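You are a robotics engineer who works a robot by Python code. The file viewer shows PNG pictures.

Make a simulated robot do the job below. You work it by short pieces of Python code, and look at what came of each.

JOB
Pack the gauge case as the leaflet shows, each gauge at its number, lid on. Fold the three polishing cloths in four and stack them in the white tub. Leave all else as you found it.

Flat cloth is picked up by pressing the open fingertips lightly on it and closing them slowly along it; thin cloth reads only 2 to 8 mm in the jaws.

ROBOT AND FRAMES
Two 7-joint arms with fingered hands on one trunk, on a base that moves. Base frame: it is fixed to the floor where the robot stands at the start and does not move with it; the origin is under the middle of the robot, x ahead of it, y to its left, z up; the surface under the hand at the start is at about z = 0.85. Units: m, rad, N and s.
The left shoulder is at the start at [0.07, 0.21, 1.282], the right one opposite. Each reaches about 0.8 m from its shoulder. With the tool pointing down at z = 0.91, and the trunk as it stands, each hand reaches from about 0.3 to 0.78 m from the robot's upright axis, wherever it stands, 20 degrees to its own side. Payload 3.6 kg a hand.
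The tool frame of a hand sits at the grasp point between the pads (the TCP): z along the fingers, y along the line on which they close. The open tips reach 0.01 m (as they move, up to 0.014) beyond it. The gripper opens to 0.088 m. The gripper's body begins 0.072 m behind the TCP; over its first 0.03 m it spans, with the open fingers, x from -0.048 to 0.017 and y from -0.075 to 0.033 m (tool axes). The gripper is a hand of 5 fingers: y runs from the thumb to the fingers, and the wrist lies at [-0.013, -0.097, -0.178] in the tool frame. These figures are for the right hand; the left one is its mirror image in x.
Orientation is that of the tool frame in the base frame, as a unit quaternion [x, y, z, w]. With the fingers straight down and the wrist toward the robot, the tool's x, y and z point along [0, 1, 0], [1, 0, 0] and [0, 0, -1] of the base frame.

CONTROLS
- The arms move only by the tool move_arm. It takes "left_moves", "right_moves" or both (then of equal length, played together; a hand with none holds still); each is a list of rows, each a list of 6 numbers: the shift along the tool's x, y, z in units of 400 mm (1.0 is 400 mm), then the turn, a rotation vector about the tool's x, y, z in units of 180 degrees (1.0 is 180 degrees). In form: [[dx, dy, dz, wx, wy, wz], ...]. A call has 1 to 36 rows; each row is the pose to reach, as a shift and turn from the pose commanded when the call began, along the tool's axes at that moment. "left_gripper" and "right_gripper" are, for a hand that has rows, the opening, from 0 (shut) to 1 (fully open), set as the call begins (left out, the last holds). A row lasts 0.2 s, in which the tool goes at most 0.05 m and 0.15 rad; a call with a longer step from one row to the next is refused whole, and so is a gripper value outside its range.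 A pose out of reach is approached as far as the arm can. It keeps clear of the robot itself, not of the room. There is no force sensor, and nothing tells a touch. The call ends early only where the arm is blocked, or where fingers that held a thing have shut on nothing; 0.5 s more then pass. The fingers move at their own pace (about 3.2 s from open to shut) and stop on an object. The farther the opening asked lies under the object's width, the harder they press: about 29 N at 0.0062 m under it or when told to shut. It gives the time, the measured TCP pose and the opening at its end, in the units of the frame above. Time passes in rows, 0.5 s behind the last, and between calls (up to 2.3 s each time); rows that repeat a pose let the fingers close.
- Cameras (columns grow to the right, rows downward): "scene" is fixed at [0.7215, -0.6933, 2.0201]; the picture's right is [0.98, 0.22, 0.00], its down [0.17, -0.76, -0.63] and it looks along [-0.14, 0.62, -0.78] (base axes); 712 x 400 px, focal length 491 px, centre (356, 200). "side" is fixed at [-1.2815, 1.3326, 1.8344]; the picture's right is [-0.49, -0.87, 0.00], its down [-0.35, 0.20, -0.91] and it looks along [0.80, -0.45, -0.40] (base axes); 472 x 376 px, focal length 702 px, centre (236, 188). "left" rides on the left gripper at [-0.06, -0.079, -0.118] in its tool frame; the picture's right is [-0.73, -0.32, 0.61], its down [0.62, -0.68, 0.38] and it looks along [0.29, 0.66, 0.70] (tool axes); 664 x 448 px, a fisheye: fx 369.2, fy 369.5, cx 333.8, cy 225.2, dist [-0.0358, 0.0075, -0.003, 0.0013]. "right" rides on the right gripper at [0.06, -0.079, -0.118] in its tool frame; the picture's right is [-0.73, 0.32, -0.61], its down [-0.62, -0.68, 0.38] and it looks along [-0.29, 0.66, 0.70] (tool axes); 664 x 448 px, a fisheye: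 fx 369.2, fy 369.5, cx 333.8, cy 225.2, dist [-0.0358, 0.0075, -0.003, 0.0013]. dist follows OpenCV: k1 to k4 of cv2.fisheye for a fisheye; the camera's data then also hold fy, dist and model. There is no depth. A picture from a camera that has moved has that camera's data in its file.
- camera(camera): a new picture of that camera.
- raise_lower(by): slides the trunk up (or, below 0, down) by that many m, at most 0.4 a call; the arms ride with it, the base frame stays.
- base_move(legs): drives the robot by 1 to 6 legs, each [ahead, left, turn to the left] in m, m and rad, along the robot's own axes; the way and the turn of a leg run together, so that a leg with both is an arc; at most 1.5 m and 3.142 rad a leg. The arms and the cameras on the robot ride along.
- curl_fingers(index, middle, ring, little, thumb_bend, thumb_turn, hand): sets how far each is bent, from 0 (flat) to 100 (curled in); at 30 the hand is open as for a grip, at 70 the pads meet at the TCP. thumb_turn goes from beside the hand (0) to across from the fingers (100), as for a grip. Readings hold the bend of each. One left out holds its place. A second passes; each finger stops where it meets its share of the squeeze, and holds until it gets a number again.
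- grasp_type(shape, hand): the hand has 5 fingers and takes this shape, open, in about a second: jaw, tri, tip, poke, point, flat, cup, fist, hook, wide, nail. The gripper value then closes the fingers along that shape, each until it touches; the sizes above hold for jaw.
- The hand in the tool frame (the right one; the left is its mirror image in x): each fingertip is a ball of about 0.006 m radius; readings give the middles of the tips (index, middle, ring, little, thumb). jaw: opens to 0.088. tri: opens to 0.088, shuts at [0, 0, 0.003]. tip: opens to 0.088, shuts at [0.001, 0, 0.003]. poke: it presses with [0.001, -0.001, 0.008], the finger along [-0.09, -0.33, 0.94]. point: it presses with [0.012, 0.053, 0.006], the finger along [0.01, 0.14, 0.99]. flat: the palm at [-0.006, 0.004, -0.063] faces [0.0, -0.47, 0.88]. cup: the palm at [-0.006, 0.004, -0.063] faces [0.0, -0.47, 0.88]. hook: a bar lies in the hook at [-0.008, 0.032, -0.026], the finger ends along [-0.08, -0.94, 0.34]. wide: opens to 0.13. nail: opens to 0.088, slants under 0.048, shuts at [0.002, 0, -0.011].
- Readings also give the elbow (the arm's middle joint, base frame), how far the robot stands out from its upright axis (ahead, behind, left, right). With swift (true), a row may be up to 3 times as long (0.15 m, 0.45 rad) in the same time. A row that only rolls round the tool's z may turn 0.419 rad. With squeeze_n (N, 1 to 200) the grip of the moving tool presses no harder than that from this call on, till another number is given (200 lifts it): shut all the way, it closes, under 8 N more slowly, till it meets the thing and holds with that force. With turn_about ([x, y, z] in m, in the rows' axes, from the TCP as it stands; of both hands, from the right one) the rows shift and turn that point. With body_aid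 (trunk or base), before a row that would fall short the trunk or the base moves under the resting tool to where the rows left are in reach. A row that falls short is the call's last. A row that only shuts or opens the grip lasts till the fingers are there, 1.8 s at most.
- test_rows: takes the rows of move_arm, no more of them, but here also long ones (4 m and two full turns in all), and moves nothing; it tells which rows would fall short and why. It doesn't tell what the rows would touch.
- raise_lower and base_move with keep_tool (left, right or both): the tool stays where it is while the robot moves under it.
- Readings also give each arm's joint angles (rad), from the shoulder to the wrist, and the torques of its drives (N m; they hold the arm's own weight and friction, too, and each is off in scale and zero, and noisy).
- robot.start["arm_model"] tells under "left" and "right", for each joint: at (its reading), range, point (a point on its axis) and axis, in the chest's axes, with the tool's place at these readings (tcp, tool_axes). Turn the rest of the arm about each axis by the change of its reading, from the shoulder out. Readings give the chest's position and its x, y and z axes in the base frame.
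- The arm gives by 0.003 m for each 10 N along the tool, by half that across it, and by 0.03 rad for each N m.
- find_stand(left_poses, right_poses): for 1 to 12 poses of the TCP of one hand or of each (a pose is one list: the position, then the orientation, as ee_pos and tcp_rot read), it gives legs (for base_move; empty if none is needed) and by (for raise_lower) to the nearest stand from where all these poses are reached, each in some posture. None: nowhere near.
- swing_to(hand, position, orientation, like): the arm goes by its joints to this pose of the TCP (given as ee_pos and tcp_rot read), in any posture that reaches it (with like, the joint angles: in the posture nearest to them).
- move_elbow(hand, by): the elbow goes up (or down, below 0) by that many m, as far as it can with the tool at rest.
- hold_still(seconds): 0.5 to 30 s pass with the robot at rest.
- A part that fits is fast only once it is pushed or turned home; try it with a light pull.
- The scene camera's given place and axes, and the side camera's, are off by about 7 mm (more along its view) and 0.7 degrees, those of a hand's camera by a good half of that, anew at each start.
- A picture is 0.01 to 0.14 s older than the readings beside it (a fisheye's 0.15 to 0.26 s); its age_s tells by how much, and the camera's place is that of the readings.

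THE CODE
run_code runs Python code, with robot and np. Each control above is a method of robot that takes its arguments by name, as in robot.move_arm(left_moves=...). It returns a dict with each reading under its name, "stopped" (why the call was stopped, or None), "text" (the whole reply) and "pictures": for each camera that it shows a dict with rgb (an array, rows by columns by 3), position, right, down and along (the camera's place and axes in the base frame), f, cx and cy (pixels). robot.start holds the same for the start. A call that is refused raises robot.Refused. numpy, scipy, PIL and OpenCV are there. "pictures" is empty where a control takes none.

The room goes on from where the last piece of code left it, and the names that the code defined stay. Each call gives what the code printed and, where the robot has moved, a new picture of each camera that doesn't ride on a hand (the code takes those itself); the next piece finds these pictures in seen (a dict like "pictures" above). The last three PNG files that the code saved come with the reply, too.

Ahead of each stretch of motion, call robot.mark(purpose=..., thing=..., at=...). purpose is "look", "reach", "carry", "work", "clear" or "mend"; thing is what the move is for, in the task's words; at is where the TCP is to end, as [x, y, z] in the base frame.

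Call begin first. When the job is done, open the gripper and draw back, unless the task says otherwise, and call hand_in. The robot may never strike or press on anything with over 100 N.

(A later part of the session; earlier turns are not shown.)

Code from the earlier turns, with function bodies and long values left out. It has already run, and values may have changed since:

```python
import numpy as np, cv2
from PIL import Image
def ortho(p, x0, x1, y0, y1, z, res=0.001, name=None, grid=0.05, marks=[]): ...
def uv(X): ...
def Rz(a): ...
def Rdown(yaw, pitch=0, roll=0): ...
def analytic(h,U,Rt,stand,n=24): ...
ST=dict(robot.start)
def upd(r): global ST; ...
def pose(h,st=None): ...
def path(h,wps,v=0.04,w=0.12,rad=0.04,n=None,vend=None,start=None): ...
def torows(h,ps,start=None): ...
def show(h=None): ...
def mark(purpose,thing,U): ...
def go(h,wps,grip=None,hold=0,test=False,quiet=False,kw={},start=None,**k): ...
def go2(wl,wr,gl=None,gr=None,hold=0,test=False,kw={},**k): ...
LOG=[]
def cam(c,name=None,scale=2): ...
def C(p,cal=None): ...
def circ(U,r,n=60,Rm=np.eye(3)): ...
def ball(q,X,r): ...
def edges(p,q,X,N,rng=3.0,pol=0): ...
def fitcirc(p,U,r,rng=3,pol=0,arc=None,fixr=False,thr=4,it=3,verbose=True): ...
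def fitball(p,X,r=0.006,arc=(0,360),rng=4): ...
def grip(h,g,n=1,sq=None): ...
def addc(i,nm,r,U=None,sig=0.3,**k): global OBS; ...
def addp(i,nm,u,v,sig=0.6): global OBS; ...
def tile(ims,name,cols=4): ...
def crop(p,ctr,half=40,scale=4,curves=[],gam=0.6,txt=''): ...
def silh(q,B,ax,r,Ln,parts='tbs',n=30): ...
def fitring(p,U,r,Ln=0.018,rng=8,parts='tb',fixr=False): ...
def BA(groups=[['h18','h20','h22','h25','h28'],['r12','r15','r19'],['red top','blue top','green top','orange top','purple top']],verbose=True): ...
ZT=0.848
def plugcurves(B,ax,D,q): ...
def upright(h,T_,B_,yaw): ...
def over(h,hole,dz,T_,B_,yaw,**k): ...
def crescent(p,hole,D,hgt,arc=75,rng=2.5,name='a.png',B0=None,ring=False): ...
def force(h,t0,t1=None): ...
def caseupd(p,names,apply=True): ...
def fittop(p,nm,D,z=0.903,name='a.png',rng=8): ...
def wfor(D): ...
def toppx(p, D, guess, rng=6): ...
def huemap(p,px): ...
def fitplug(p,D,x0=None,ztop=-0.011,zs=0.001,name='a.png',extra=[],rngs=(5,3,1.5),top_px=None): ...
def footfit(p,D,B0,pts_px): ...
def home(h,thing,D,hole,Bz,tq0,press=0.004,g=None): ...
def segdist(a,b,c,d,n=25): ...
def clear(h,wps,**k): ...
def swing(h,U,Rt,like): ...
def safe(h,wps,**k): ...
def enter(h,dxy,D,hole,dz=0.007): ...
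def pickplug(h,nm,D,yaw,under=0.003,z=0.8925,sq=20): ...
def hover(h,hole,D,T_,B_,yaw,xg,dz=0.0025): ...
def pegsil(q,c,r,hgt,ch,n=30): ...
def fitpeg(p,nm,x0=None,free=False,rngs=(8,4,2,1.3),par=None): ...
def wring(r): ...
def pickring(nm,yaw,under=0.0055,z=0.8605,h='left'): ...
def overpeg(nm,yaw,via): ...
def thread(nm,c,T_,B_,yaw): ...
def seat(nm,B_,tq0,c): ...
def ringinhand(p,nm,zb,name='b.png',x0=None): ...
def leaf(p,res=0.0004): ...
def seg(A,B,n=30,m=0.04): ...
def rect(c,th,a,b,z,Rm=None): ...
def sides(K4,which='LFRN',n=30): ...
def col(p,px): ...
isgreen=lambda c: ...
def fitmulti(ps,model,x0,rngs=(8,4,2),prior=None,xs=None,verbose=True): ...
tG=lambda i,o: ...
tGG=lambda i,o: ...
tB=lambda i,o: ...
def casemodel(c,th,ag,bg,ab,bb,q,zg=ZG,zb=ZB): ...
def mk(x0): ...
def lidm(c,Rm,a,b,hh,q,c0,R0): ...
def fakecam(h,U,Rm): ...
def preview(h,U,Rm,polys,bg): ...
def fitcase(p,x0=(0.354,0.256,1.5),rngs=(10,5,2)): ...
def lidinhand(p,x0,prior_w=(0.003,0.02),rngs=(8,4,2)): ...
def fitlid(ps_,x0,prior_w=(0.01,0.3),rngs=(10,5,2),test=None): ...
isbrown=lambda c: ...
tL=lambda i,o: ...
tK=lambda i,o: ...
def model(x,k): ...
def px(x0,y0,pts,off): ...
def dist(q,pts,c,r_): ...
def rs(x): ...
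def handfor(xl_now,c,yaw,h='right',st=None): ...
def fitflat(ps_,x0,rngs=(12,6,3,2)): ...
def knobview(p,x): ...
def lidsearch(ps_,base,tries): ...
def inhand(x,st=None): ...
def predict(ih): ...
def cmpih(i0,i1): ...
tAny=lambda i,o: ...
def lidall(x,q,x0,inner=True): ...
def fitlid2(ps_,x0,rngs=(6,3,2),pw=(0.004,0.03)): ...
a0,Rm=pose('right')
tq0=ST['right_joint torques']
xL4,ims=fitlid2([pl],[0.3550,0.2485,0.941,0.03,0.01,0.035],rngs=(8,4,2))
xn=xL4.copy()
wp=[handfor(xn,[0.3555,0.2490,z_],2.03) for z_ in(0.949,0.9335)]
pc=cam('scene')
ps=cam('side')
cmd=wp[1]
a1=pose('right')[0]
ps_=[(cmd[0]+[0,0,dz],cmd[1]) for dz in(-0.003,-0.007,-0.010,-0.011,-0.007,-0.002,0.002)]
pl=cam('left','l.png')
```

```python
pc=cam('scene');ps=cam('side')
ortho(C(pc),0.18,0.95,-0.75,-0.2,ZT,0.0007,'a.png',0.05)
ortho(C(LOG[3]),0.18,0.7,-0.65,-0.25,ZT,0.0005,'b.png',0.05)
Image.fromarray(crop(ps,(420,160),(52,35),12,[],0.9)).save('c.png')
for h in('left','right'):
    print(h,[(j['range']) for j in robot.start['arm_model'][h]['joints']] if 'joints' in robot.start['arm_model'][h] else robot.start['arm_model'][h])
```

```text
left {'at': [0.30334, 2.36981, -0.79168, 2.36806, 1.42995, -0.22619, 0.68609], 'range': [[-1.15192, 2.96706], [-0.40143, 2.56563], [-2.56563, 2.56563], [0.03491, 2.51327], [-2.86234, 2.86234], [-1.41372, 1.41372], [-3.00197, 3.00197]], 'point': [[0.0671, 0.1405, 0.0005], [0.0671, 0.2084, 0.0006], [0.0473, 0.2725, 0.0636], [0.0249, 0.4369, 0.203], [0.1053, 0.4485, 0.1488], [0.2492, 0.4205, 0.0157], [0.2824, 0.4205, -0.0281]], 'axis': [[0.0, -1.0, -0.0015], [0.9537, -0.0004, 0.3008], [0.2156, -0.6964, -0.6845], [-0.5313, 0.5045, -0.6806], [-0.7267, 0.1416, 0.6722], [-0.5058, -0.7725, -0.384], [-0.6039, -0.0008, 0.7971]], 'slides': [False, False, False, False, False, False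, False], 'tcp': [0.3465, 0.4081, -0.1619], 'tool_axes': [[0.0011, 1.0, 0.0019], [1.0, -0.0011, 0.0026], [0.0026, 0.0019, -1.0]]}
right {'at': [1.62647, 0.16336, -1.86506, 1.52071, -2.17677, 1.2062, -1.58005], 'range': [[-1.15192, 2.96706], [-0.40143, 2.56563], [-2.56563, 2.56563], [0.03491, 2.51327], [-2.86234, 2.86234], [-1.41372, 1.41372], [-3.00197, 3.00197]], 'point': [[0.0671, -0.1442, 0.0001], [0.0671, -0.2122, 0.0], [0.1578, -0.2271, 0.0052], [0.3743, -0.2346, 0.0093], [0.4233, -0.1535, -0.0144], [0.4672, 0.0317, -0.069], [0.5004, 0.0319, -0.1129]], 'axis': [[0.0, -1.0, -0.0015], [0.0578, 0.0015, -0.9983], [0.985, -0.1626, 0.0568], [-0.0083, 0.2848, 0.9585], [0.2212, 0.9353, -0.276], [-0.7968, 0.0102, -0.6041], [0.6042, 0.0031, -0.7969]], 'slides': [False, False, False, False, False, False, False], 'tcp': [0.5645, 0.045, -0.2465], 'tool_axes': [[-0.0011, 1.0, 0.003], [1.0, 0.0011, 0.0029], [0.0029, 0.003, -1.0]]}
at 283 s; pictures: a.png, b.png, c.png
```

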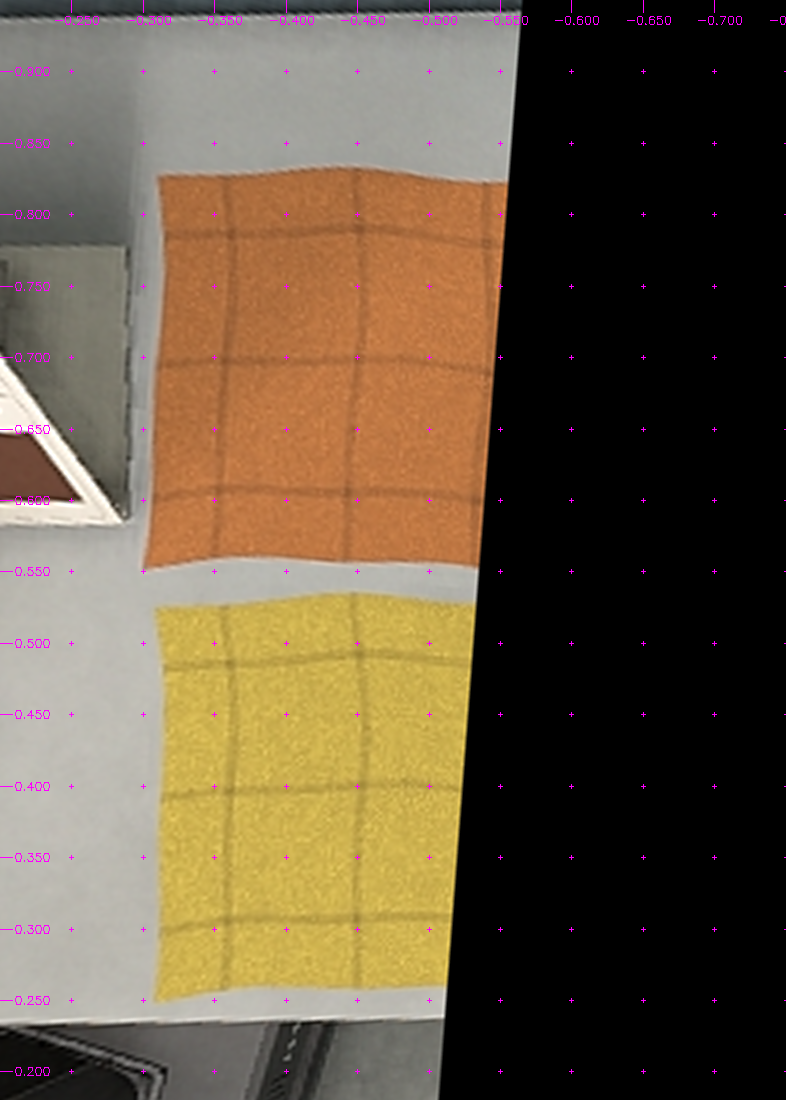

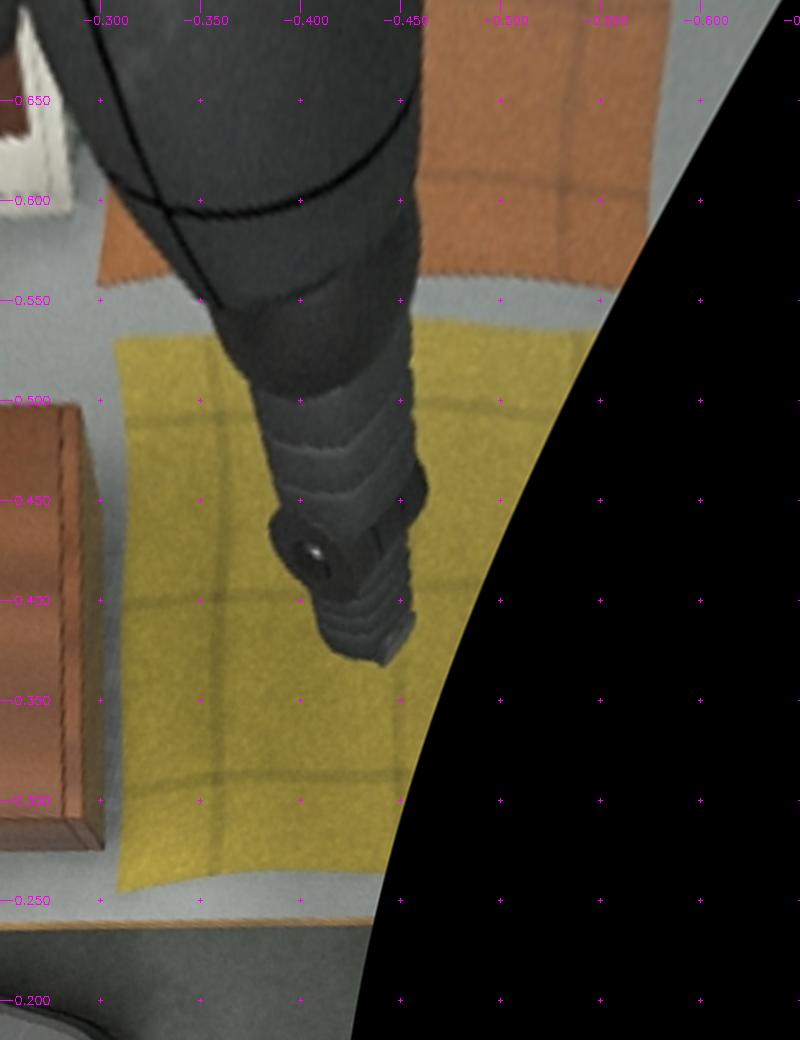

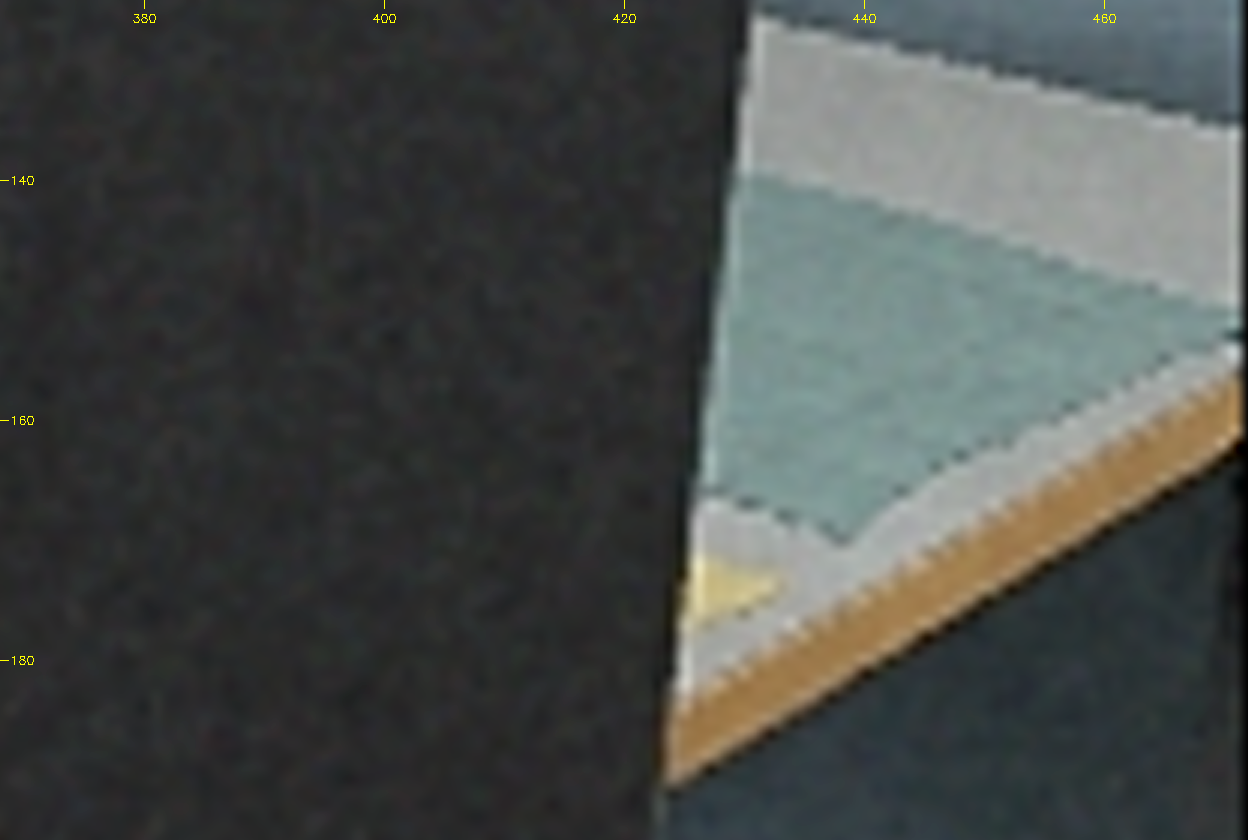

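```python
def ev(stand,P_):
    o=[]
    for nm,h,U,yw in P_:
        a=analytic(h,U,Rdown(yw),stand)
        o.append('%s:--'%nm if a is None else '%s:m%.2f c%.2f'%(nm,a[1],a[2]))
    print(stand,' '.join(o))
PY=[('YL','left',(0.392,-0.335,0.858),-5),('YR','right',(0.395,-0.555,0.858),5),('YLup','left',(0.45,-0.30,1.02),-5),('YRup','right',(0.45,-0.52,1.02),5),('layL','left',(0.36,-0.2,0.865),-5),('layR','right',(0.36,-0.42,0.865),5),
    ('f2','left',(0.43,-0.31,0.86),-90),('f2up','left',(0.43,-0.3,1.03),-90),('tubup','left',(0.68,0.29,1.05),-10),('tub','left',(0.555,0.29,0.875),0)]
PO=[('OL','left',(0.695,-0.36,0.858),-5),('OR','right',(0.693,-0.56,0.858),5),('OLup','left',(0.6,-0.36,1.02),-5)]
for st in[(0.05,-0.25,0,0.1),(0.05,-0.25,0,0.0),(0.10,-0.25,0,0.05),(0.10,-0.2,-10,0.05),(0.13,-0.25,0,0.05),(0.10,-0.3,0,0.0)]:
    ev(st,PY+PO)
```

```text
(0.05, -0.25, 0, 0.1) YL:m0.31 c0.17 YR:m0.67 c0.26 YLup:-- YRup:m0.26 c0.24 layL:m0.47 c0.17 layR:m0.50 c0.20 f2:m0.70 c0.21 f2up:m0.65 c0.24 tubup:-- tub:m0.61 c0.30 OL:-- OR:-- OLup:m0.17 c0.22
(0.05, -0.25, 0, 0.0) YL:m0.13 c0.13 YR:m0.33 c0.24 YLup:m0.15 c0.17 YRup:m0.09 c0.24 layL:m0.19 c0.11 layR:m0.15 c0.14 f2:m0.73 c0.23 f2up:m0.51 c0.25 tubup:m0.44 c0.33 tub:m0.76 c0.34 OL:-- OR:m0.56 c0.26 OLup:m0.20 c0.25
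(0.1, -0.25, 0, 0.05) YL:m0.25 c0.15 YR:m0.39 c0.20 YLup:m0.03 c0.12 YRup:m0.01 c0.20 layL:m0.36 c0.14 layR:m0.24 c0.16 f2:m0.72 c0.21 f2up:m0.39 c0.21 tubup:m0.48 c0.35 tub:m1.00 c0.35 OL:-- OR:m0.62 c0.25 OLup:m0.14 c0.25
(0.1, -0.2, -10, 0.05) YL:m0.20 c0.15 YR:m0.52 c0.25 YLup:m0.03 c0.13 YRup:m0.18 c0.24 layL:m0.32 c0.14 layR:m0.30 c0.18 f2:m0.70 c0.21 f2up:m0.36 c0.20 tubup:m0.69 c0.38 tub:m1.08 c0.38 OL:m0.15 c0.18 OR:m0.73 c0.24 OLup:m0.12 c0.25
(0.13, -0.25, 0, 0.05) YL:m0.26 c0.15 YR:m0.35 c0.18 YLup:m0.01 c0.09 YRup:-- layL:m0.33 c0.14 layR:m0.21 c0.15 f2:m0.67 c0.20 f2up:m0.30 c0.18 tubup:m0.48 c0.36 tub:m1.11 c0.37 OL:m0.19 c0.17 OR:m0.59 c0.26 OLup:m0.13 c0.24
(0.1, -0.3, 0, 0.0) YL:m0.19 c0.12 YR:m0.17 c0.19 YLup:m0.09 c0.12 YRup:-- layL:m0.12 c0.10 layR:m0.10 c0.11 f2:m0.58 c0.21 f2up:m0.25 c0.21 tubup:m0.33 c0.35 tub:m0.83 c0.36 OL:m0.38 c0.19 OR:m0.44 c0.25 OLup:m0.19 c0.25
at 283 s; pictures: none, as the robot has not moved
```

```python
def stand_now():
    b=ST['robot x, y, heading'];U=uv(np.r_[b[:2],0]);return np.array([U[0],U[1],np.degrees(b[2])-17])
def carried(U,Rm,s_from,s_to):
    M=Rz(s_to[2]-s_from[2]);U=np.array(U,float);return np.r_[s_to[:2],0]+M@(U-np.r_[s_from[:2],0]),M@Rm
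S0=stand_now();S1=np.array([0.09,-0.24,-3.]);print(S0)
tL_=carried((0.40,-0.325,0.985),Rdown(-8,8),S1,S0);tR_=carried((0.40,-0.565,0.985),Rdown(8,8),S1,S0);print(tL_[0],tR_[0])
a,Rm=pose('right')
wl=[((0.33,0.47,1.03),Rdown(-55)),((0.42,0.25,1.035),Rdown(-40,10)),((0.43,0.05,1.02),Rdown(-28,10)),tL_]
wr=[(a+[0,0,0.06],Rm),((0.40,0.0,1.02),Rdown(55,5)),((0.40,-0.2,1.0),Rdown(20,8)),tR_]
go2(wl,wr,test=True,v=0.045,w=0.13)
n=max(len(path('left',wl,v=0.045,w=0.13)),len(path('right',wr,v=0.045,w=0.13)))
for (a_,_),(b_,_) in zip(path('left',wl,n=n,v=0.045,w=0.13),path('right',wr,n=n,v=0.045,w=0.13)): print(np.round(a_,3),np.round(b_,3),'%.2f'%np.linalg.norm(a_-b_))
```

```text
[  0.148    0.0693 -17.1146]
[ 0.428  -0.0887  0.985 ] [ 0.3694 -0.3214  0.985 ]
17 left hand would fall short: row 7, 8, 9, 10, 11, 12, 13, 14, 15, 16, 17 (row 7: joint 4 at its end (1 is at the shoulder); short by 0.009 m and 0.017 rad; the last pose is in reach with the trunk moved by -0.15 m; with body_aid the robot looks for a place from which the rows are in reach)
left fingertips at the last pose, as now bent (base frame): [[0.468, 0.029, 0.987], [0.468, 0.043, 0.987], [0.424, 0.061, 1.03], [0.423, 0.071, 1.036], [0.402, 0.042, 0.977]]
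right fingertips at the last pose, as now bent (base frame): [[0.481, -0.188, 0.987], [0.483, -0.202, 0.988], [0.487, -0.215, 0.991], [0.487, -0.228, 1.001], [0.415, -0.206, 0.979]]
[0.319 0.488 1.001] [0.356 0.248 0.976] 0.24
[0.332 0.463 1.027] [0.36  0.23  1.008] 0.24
[0.348 0.426 1.031] [0.367 0.188 1.011] 0.24
[0.363 0.388 1.032] [0.374 0.146 1.013] 0.24
[0.379 0.351 1.033] [0.382 0.104 1.015] 0.25
[0.394 0.313 1.034] [0.389 0.062 1.017] 0.25
[0.409 0.276 1.034] [0.396 0.02  1.019] 0.26
[0.419 0.236 1.034] [ 0.4   -0.021  1.018] 0.26
[0.423 0.196 1.031] [ 0.4   -0.061  1.014] 0.26
[0.425 0.155 1.028] [ 0.4   -0.101  1.01 ] 0.26
[0.427 0.115 1.025] [ 0.4   -0.141  1.006] 0.26
[0.429 0.075 1.022] [ 0.399 -0.181  1.002] 0.26
[0.43  0.034 1.015] [ 0.395 -0.218  0.998] 0.26
[ 0.429 -0.005  1.006] [ 0.387 -0.251  0.994] 0.25
[ 0.429 -0.043  0.996] [ 0.379 -0.283  0.99 ] 0.24
[ 0.428 -0.072  0.989] [ 0.373 -0.307  0.987] 0.24
[ 0.428 -0.089  0.985] [ 0.369 -0.321  0.985] 0.24
at 283 s; pictures: scene, side
```

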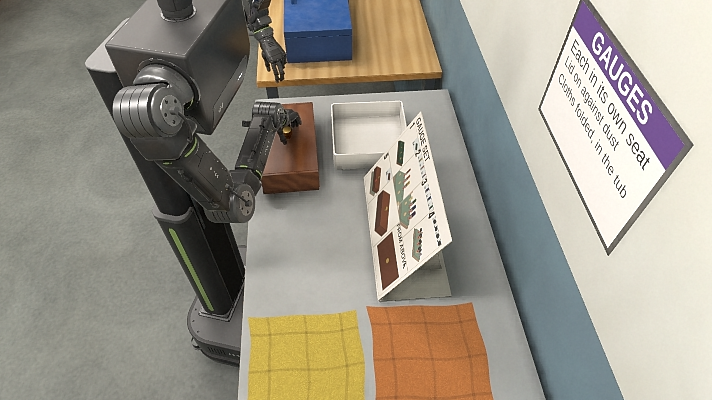

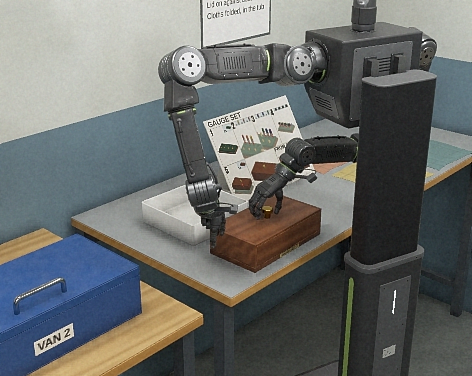

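```python
def ev(stand,P_):
    o=[]
    for nm,h,U,yw,pt in P_:
        a=analytic(h,U,Rdown(yw,pt),stand)
        o.append('%s:--'%nm if a is None else '%s:m%.2f c%.2f'%(nm,a[1],a[2]))
    print(stand,' '.join(o))
for du in(0.32,0.36,0.40):
  for dz in(0.115,0.05):
    ev((0.39-du,-0.445,0,dz),[('pick','left',(0.39,-0.33,0.858),-3,0),('up0','left',(0.39,-0.33,1.02),-3,0),('up20','left',(0.41,-0.33,1.02),-3,20),('far','left',(0.47,-0.33,1.02),-3,20),('lay','left',(0.31,-0.33,0.865),-3,10)])
for st in[(0.03,-0.1,0,0.115),(0.03,-0.1,0,0.05),(0.06,-0.1,0,0.09),(0.08,-0.1,0,0.115)]:
    ev(st,[('far','left',(0.53,0.01,1.0),-3,10),('lay','left',(0.37,0.01,0.865),-3,10),('f2','left',(0.44,-0.1,0.86),-90,0),('f2up','left',(0.44,-0.1,1.12),-90,0),('tubup','left',(0.68,0.29,1.07),0,10),('tubmid','left',(0.69,0.29,0.99),0,10),('tub','left',(0.555,0.29,0.875),0,0)])
S1=np.array([0.02,-0.445,0.])
tL_=carried((0.39,-0.33,0.985),Rdown(-3,10),S1,S0);tR_=carried((0.39,-0.56,0.985),Rdown(3,10),S1,S0);print(tL_[0],tR_[0])
a,Rm=pose('right')
wl=[((0.36,0.49,1.02),Rdown(-52)),((0.50,0.36,1.02),Rdown(-35,10)),((0.535,0.18,1.01),Rdown(-25,10)),tL_]
wr=[(a+[0,0,0.06],Rm),((0.42,0.05,1.015),Rdown(50,5)),tR_]
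go2(wl,wr,test=True,v=0.045,w=0.13)
ps_=[p for p in LOG if p['cam']=='right'][:4]
tile([np.ascontiguousarray(ortho(C(p),-0.6,0.6,-1.5,0.3,0.0,0.003)) for p in[LOG[1],LOG[2],LOG[3]]]+[np.ascontiguousarray(ortho(C(p),-0.6,0.6,-1.5,0.3,0.0,0.003)) for p in(pc,ps)],'a.png',3)
```

```text
(0.07, -0.445, 0, 0.115) pick:m0.58 c0.19 up0:m0.07 c0.09 up20:m0.15 c0.12 far:m0.27 c0.13 lay:m0.37 c0.21
(0.07, -0.445, 0, 0.05) pick:m0.39 c0.16 up0:-- up20:-- far:m0.09 c0.10 lay:m0.30 c0.14
(0.030000000000000027, -0.445, 0, 0.115) pick:m0.55 c0.20 up0:m0.03 c0.11 up20:m0.23 c0.12 far:m0.37 c0.15 lay:m0.48 c0.15
(0.030000000000000027, -0.445, 0, 0.05) pick:m0.35 c0.17 up0:-- up20:m0.04 c0.08 far:m0.20 c0.12 lay:m0.34 c0.16
(-0.010000000000000009, -0.445, 0, 0.115) pick:m0.53 c0.20 up0:m0.02 c0.18 up20:m0.32 c0.14 far:m0.46 c0.16 lay:m0.51 c0.17
(-0.010000000000000009, -0.445, 0, 0.05) pick:m0.32 c0.17 up0:m0.01 c0.17 up20:m0.14 c0.11 far:m0.24 c0.14 lay:m0.39 c0.16
(0.03, -0.1, 0, 0.115) far:m0.29 c0.17 lay:m0.52 c0.18 f2:m0.76 c0.23 f2up:m0.44 c0.26 tubup:m0.66 c0.31 tubmid:m0.87 c0.28 tub:m0.99 c0.30
(0.03, -0.1, 0, 0.05) far:m0.12 c0.22 lay:m0.42 c0.17 f2:m0.64 c0.24 f2up:m0.42 c0.26 tubup:m0.54 c0.32 tubmid:m0.70 c0.30 tub:m0.81 c0.32
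(0.06, -0.1, 0, 0.09) far:m0.20 c0.16 lay:m0.53 c0.17 f2:m0.72 c0.23 f2up:m0.43 c0.25 tubup:m0.60 c0.33 tubmid:m0.79 c0.30 tub:m0.95 c0.33
(0.08, -0.1, 0, 0.115) far:m0.28 c0.16 lay:m0.49 c0.16 f2:m0.77 c0.23 f2up:m0.38 c0.23 tubup:m0.66 c0.33 tubmid:m0.86 c0.31 tub:m1.02 c0.33
[0.5355 0.0704 0.985 ] [ 0.4678 -0.1494  0.985 ]
16 every row is in reach
left fingertips at the last pose, as now bent (base frame): [[0.525, 0.214, 0.988], [0.525, 0.228, 0.988], [0.479, 0.244, 1.029], [0.477, 0.254, 1.035], [0.458, 0.224, 0.976]]
right fingertips at the last pose, as now bent (base frame): [[0.525, 0.001, 0.988], [0.526, -0.013, 0.989], [0.527, -0.027, 0.992], [0.525, -0.04, 1.002], [0.459, -0.008, 0.978]]
at 283 s; pictures: scene, side, a.png
```

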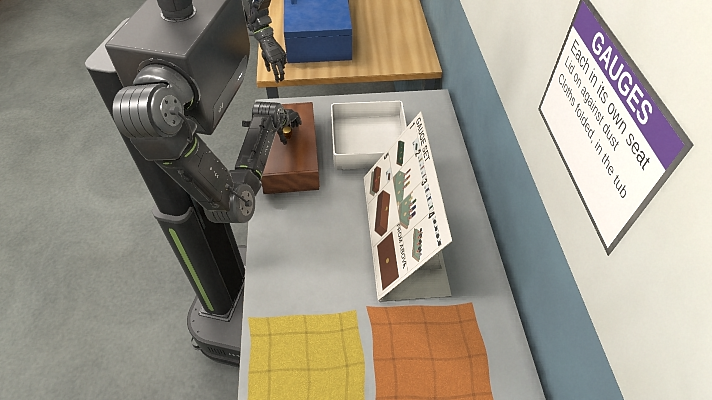

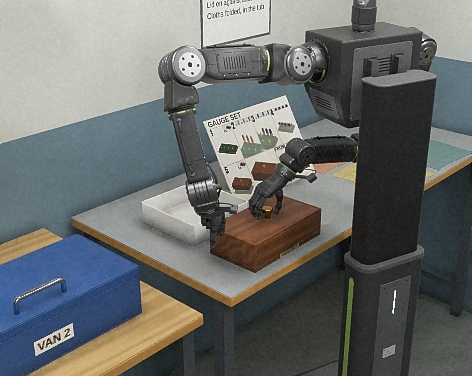

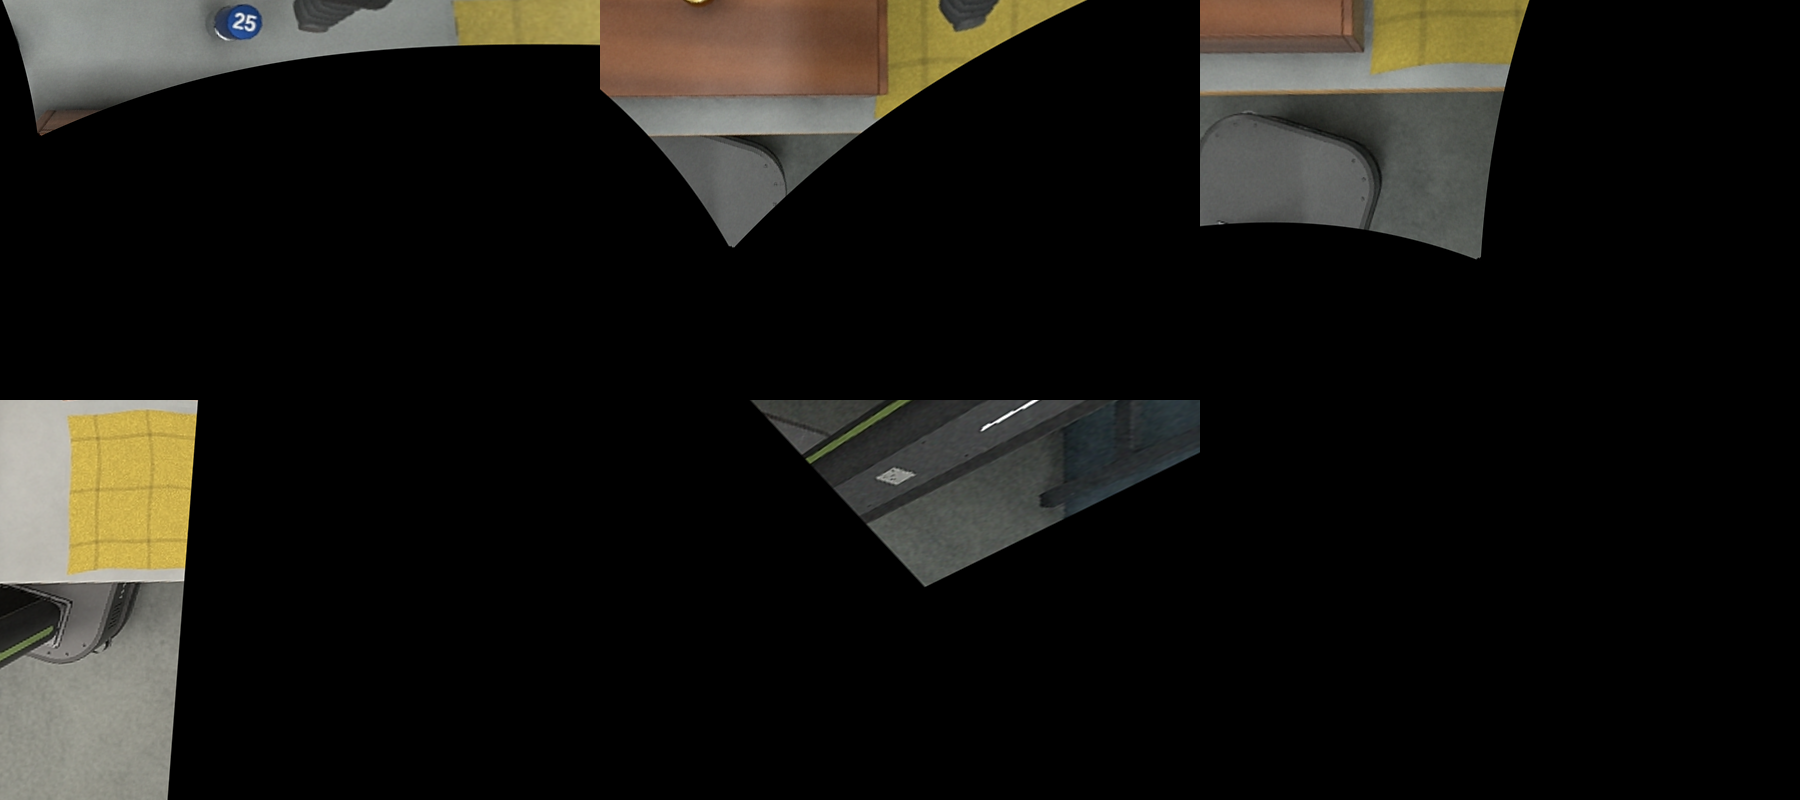

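```python
mark('reach','yellow polishing cloth',(0.39,-0.445,0.858))
go2(wl,wr,v=0.045,w=0.13,rad=0.025,gr=0.07/0.088,gl=1.0)
upd(robot.grasp_type(shape='jaw',hand='left'))
pl=cam('left','l.png');pr=cam('right','r.png')
def leg(s_to):
    "one arc that ends at s_to"
    s0=stand_now();dth=np.radians(s_to[2]-s0[2]);d_=(Rz(-s0[2])@np.r_[np.array(s_to[:2])-s0[:2],0])[:2]
    if abs(dth)>1e-4:
        V=np.array([[np.sin(dth),-(1-np.cos(dth))],[1-np.cos(dth),np.sin(dth)]])/dth;d_=np.linalg.solve(V,d_)
    return [float(d_[0]),float(d_[1]),float(dth)]
print(leg(S1))
```

```text
left uvz [0.535  0.069  0.9846] yaw -20.4 z-axis [ 0.1584 -0.0596 -0.9856] grip 0.0801 q [0.202, 0.756, -1.127, 2.229, -0.281, -1.295, 1.267] elbow [0.393 0.415 1.163]
right uvz [ 0.468  -0.1501  0.9855] yaw -14.0 z-axis [ 0.169  -0.0439 -0.9846] grip 0.0696 q [-0.147, 0.564, -0.723, 2.234, -0.323, -1.18, 0.918] elbow [ 0.094 -0.288  1.127]
t 286.9 base [0.1213, 0.1096, -0.002] chest [0.124, 0.1108, 1.3969] stopped None
[-0.05027106789365268, -0.5296399337831292, 0.298705972839036]
at 290 s; pictures: scene, side, l.png, r.png
```

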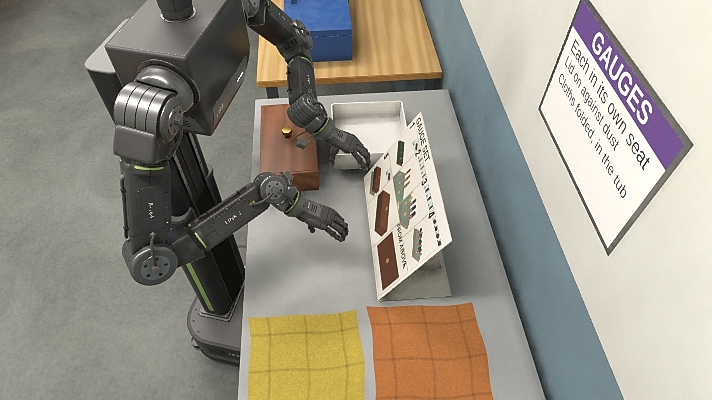

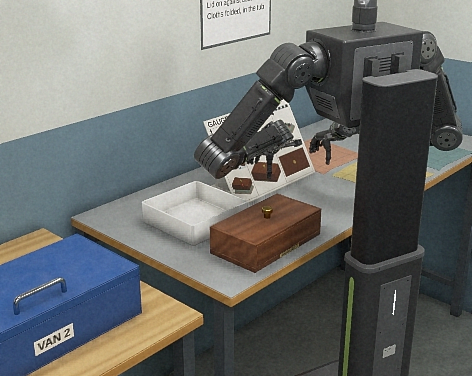

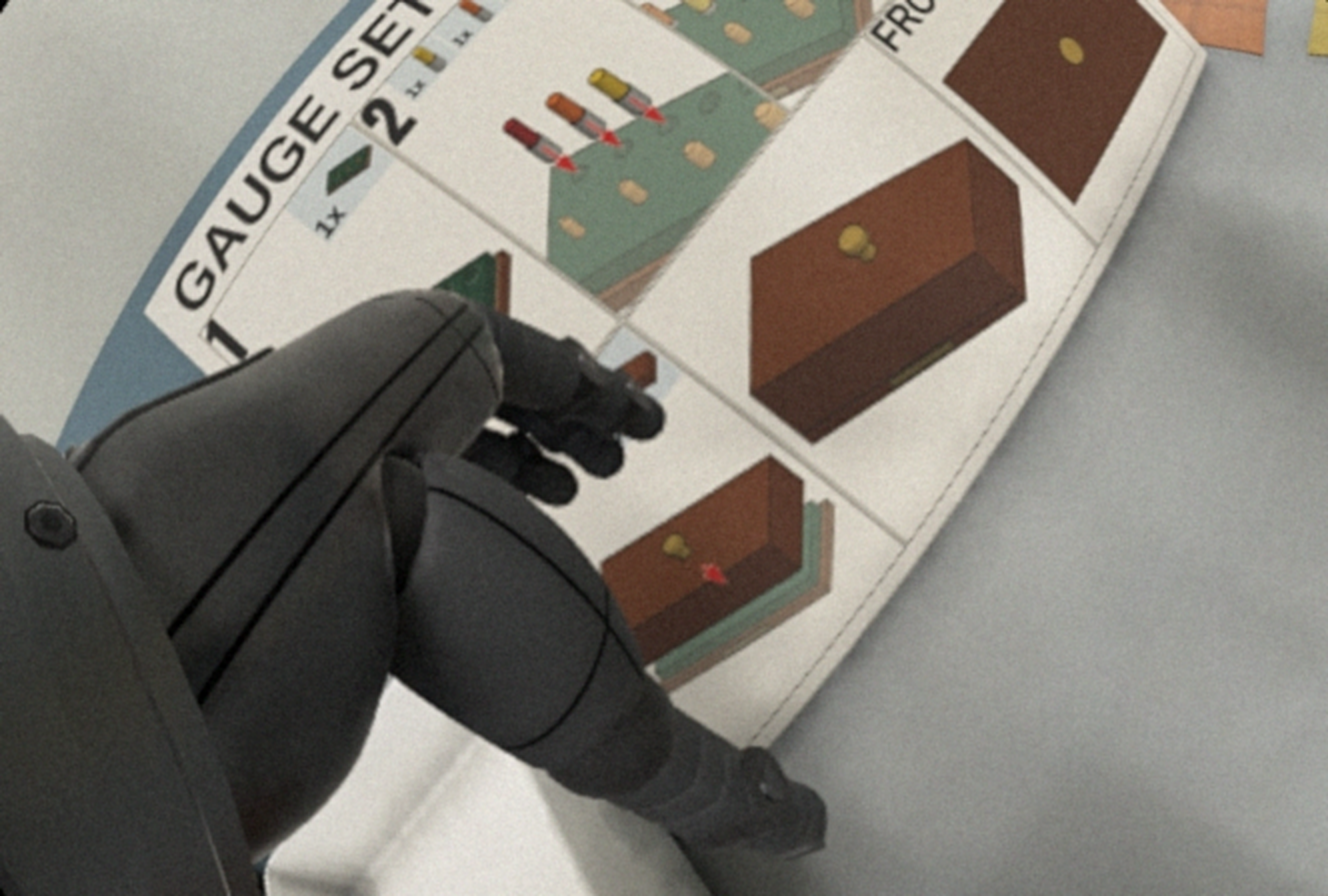

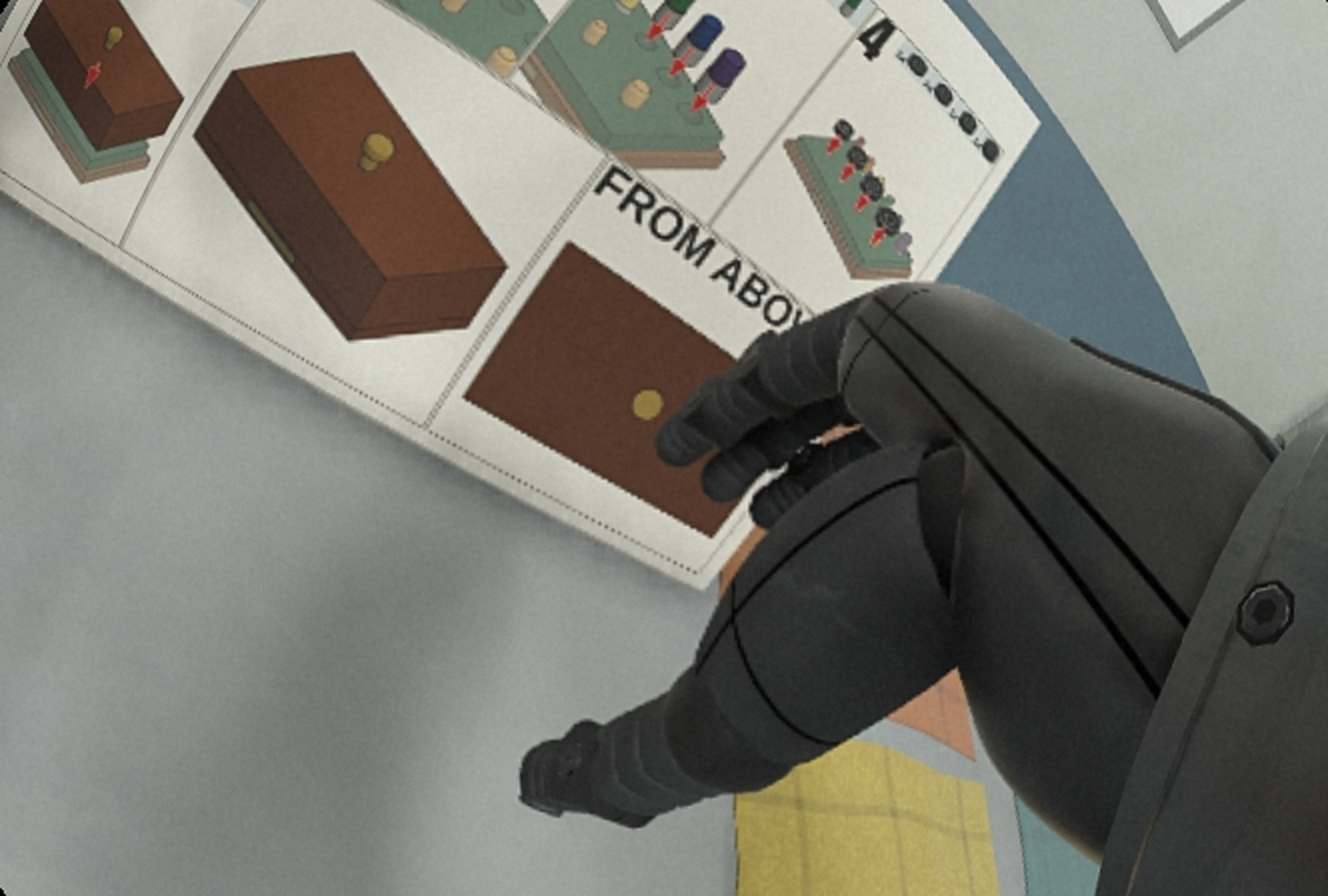

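```python
upd(robot.base_move(legs=[leg(S1)]));show();print(stand_now())
pl=cam('left','l.png');pr=cam('right','r.png');pc=cam('scene')
def orth3(ps_,u0,u1,v0,v1,z=ZT+0.002,res=0.0007,name='a.png',marks=[],grid=0.05):
    ims=[]
    for p in ps_:
        ortho(C(p),u0,u1,v0,v1,z,res,'_t.png',grid,marks);ims.append(np.array(Image.open('_t.png')))
    import os;os.remove('_t.png')
    tile(ims,name,len(ims))
orth3([pl,pr,pc],0.2,0.62,-0.66,-0.24)
```

```text
left uvz [ 0.3918 -0.325   0.9846] yaw -2.8 z-axis [ 0.1689 -0.008  -0.9856] grip 0.0801 q [0.202, 0.757, -1.127, 2.229, -0.281, -1.293, 1.269] elbow [ 0.151 -0.038  1.163]
right uvz [ 0.3943 -0.5541  0.9853] yaw 3.7 z-axis [ 0.1756  0.0093 -0.9844] grip 0.0696 q [-0.147, 0.564, -0.724, 2.232, -0.323, -1.182, 0.918] elbow [ 0.08  -0.798  1.127]
t 296.1 base [0.151, -0.4151, 0.307] chest [0.1535, -0.4143, 1.3969] stopped None
[ 0.023  -0.4411  0.5898]
at 299 s; pictures: scene, side, l.png, r.png, a.png
```

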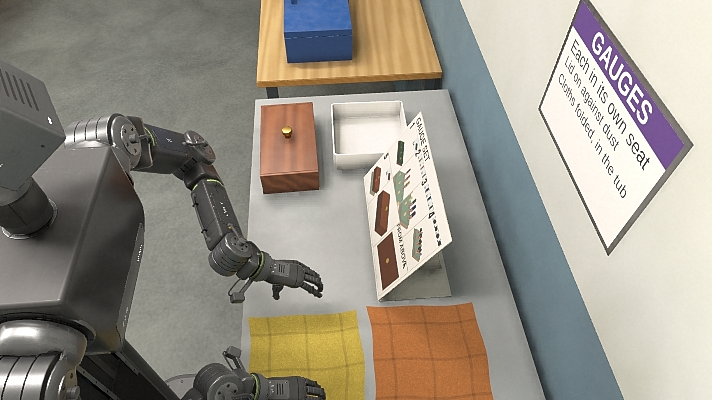

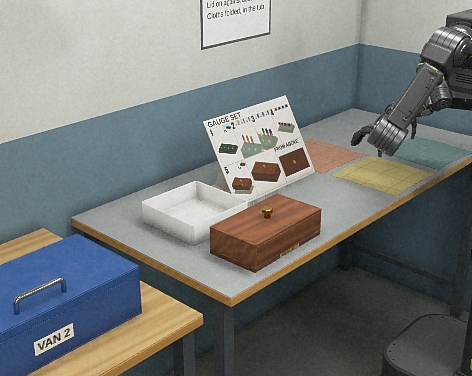

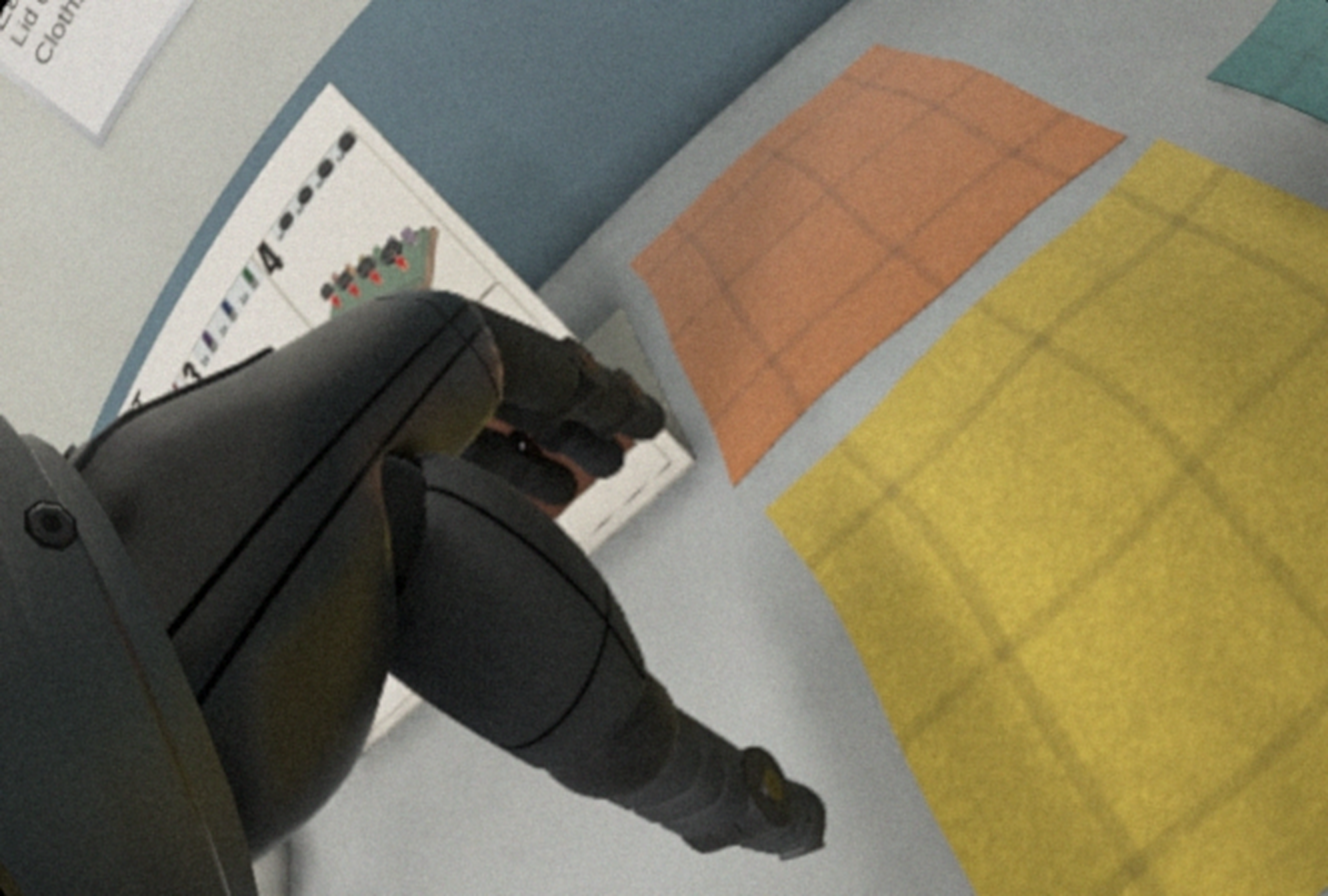

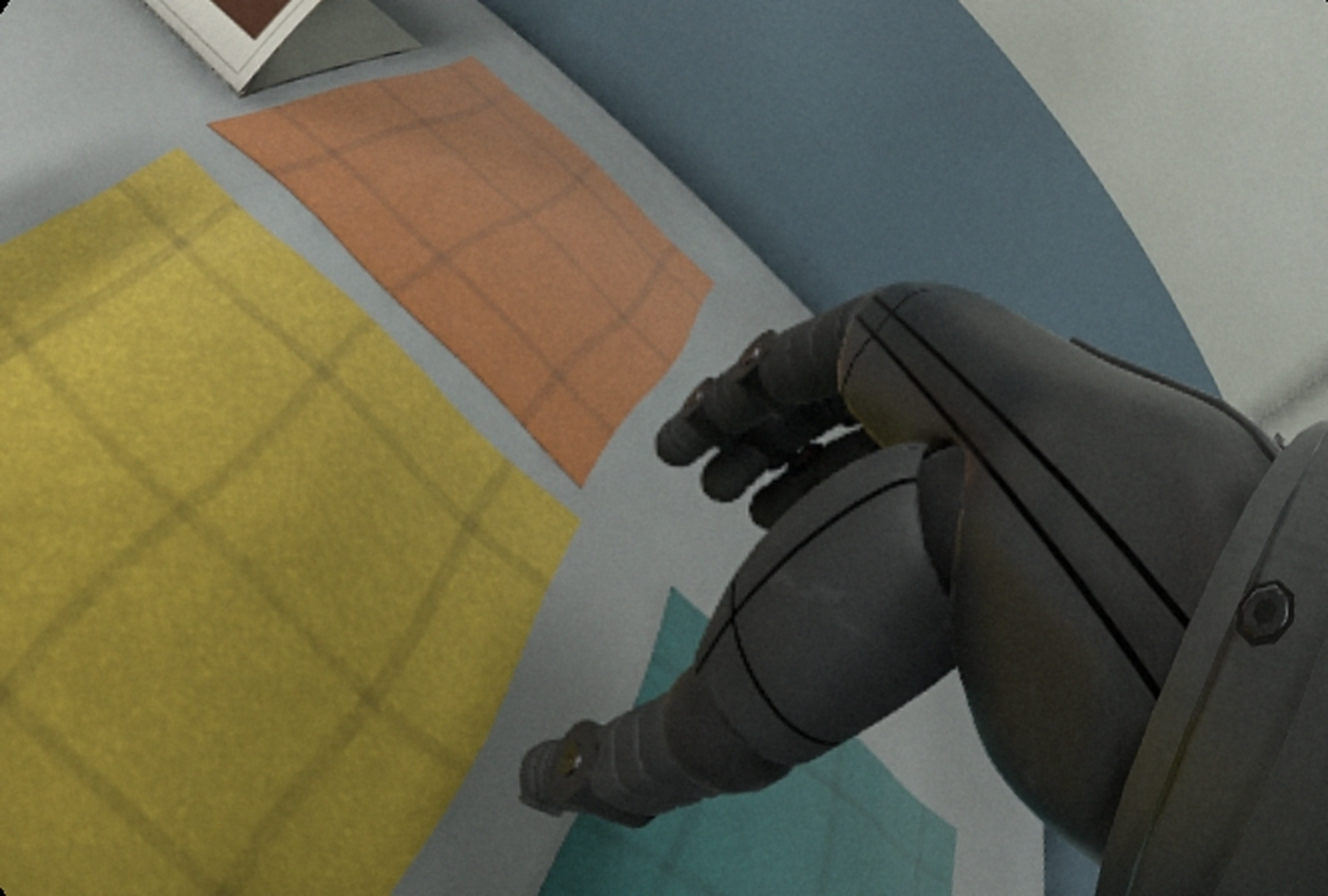

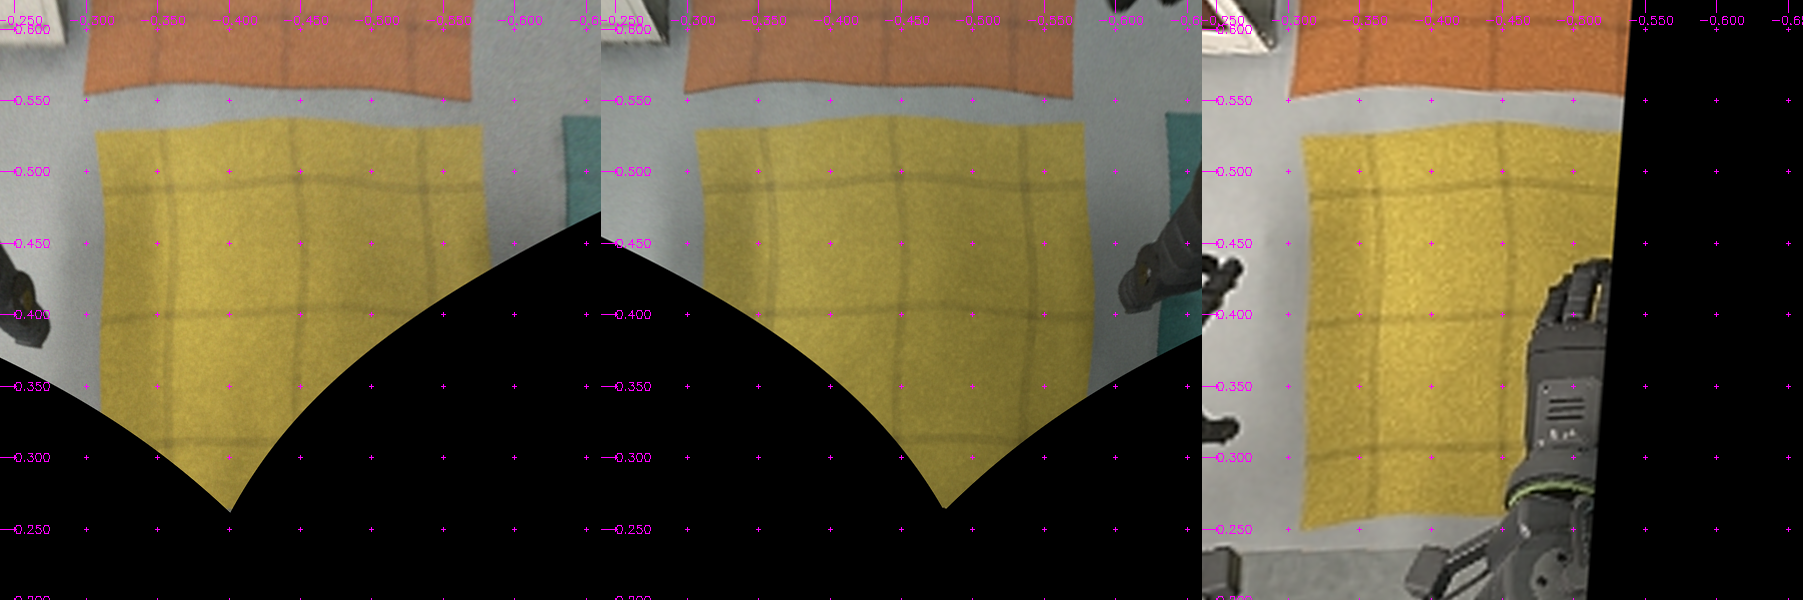

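```python
CMD={}
def go2c(wl,wr,gl=None,gr=None,hold=0,test=False,kw={},use=False,quiet=False,**k):
    "as go2; use=True starts from the poses last commanded (for hands in contact)"
    st={h:(CMD[h] if use else pose(h)) for h in('left','right')}
    n=max(len(path('left',wl,start=st['left'],**k)),len(path('right',wr,start=st['right'],**k)))
    a={};end={}
    for h,wp in(('left',wl),('right',wr)):
        ps=path(h,wp,n=n,start=st[h],**k);ps+=[ps[-1]]*hold;a[h+'_moves']=torows(h,ps,st[h]);end[h]=ps[-1]
    t=robot.test_rows(**a)['text']
    if test: print(n,t.split('\n')[0]);return
    if not t.startswith('every row'): print(t);raise RuntimeError('out of reach')
    if gl is not None:a['left_gripper']=float(gl)
    if gr is not None:a['right_gripper']=float(gr)
    a.update(kw);r=upd(robot.move_arm(**a));CMD.update(end)
    if not quiet: show()
    print('lag mm',{h:np.round((pose(h)[0]-end[h][0])*1000,1) for h in end})
    if r['stopped']: raise RuntimeError('stopped: '+str(r['stopped']))
    return r
PL=np.array([0.3945,-0.336,0.857]);PR=np.array([0.3975,-0.560,0.8585]);Rm=Rdown(0.8)
mark('reach','yellow polishing cloth',PL)
go2c([(PL+[0,0,0.04],Rm),(PL,Rm)],[(PR+[0,0,0.04],Rm),(PR,Rm)],gl=0.064/0.088,gr=0.064/0.088,v=0.03,vend=(0.005,0.015),rad=0.02,kw=dict(squeeze_n=29))
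print(ST['left_fingertips'],ST['right_fingertips'])
pl=cam('left','l.png');pr=cam('right','r.png')
q=C(ps);
for px_ in[(358,60),(358,105)]:
    d_=q['along']+q['right']*(px_[0]-q['cx'])/q['f']+q['down']*(px_[1]-q['cy'])/q['f'];t=(0.955-q['position'][0])/d_[0];print('room corner',q['position']+t*d_)
```

```text
left uvz [ 0.3943 -0.3356  0.8597] yaw 1.1 z-axis [ 0.006  0.002 -1.   ] grip 0.0636 q [0.19, 0.567, -1.148, 1.768, -0.239, -1.098, 1.328] elbow [ 0.154 -0.087  1.131]
right uvz [ 0.3968 -0.5596  0.8603] yaw 1.0 z-axis [ 0.0024 -0.0032 -1.    ] grip 0.0648 q [-0.087, 0.456, -0.745, 1.791, -0.26, -0.983, 0.965] elbow [ 0.094 -0.768  1.112]
t 302.7 base [0.151, -0.4152, 0.307] chest [0.1522, -0.4142, 1.3968] stopped None
lag mm {'left': array([-0.2,  0.4,  2.7]), 'right': array([-0.7,  0.4,  1.8])}
[[-0.0047, 0.0379, 0.0034], [0.0088, 0.0381, 0.0029], [0.0233, 0.039, 0.0004], [0.0361, 0.0409, -0.0123], [0.0001, -0.0393, 0.0024]] [[0.0053, 0.0382, 0.003], [-0.0093, 0.0383, 0.0032], [-0.023, 0.0392, -0.0003], [-0.0351, 0.038, -0.0106], [0.0007, -0.0382, 0.0024]]
room corner [ 0.955  -1.0873  1.0713]
room corner [ 0.955  -1.1139  0.8484]
at 303 s; pictures: scene, side, l.png, r.png
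```

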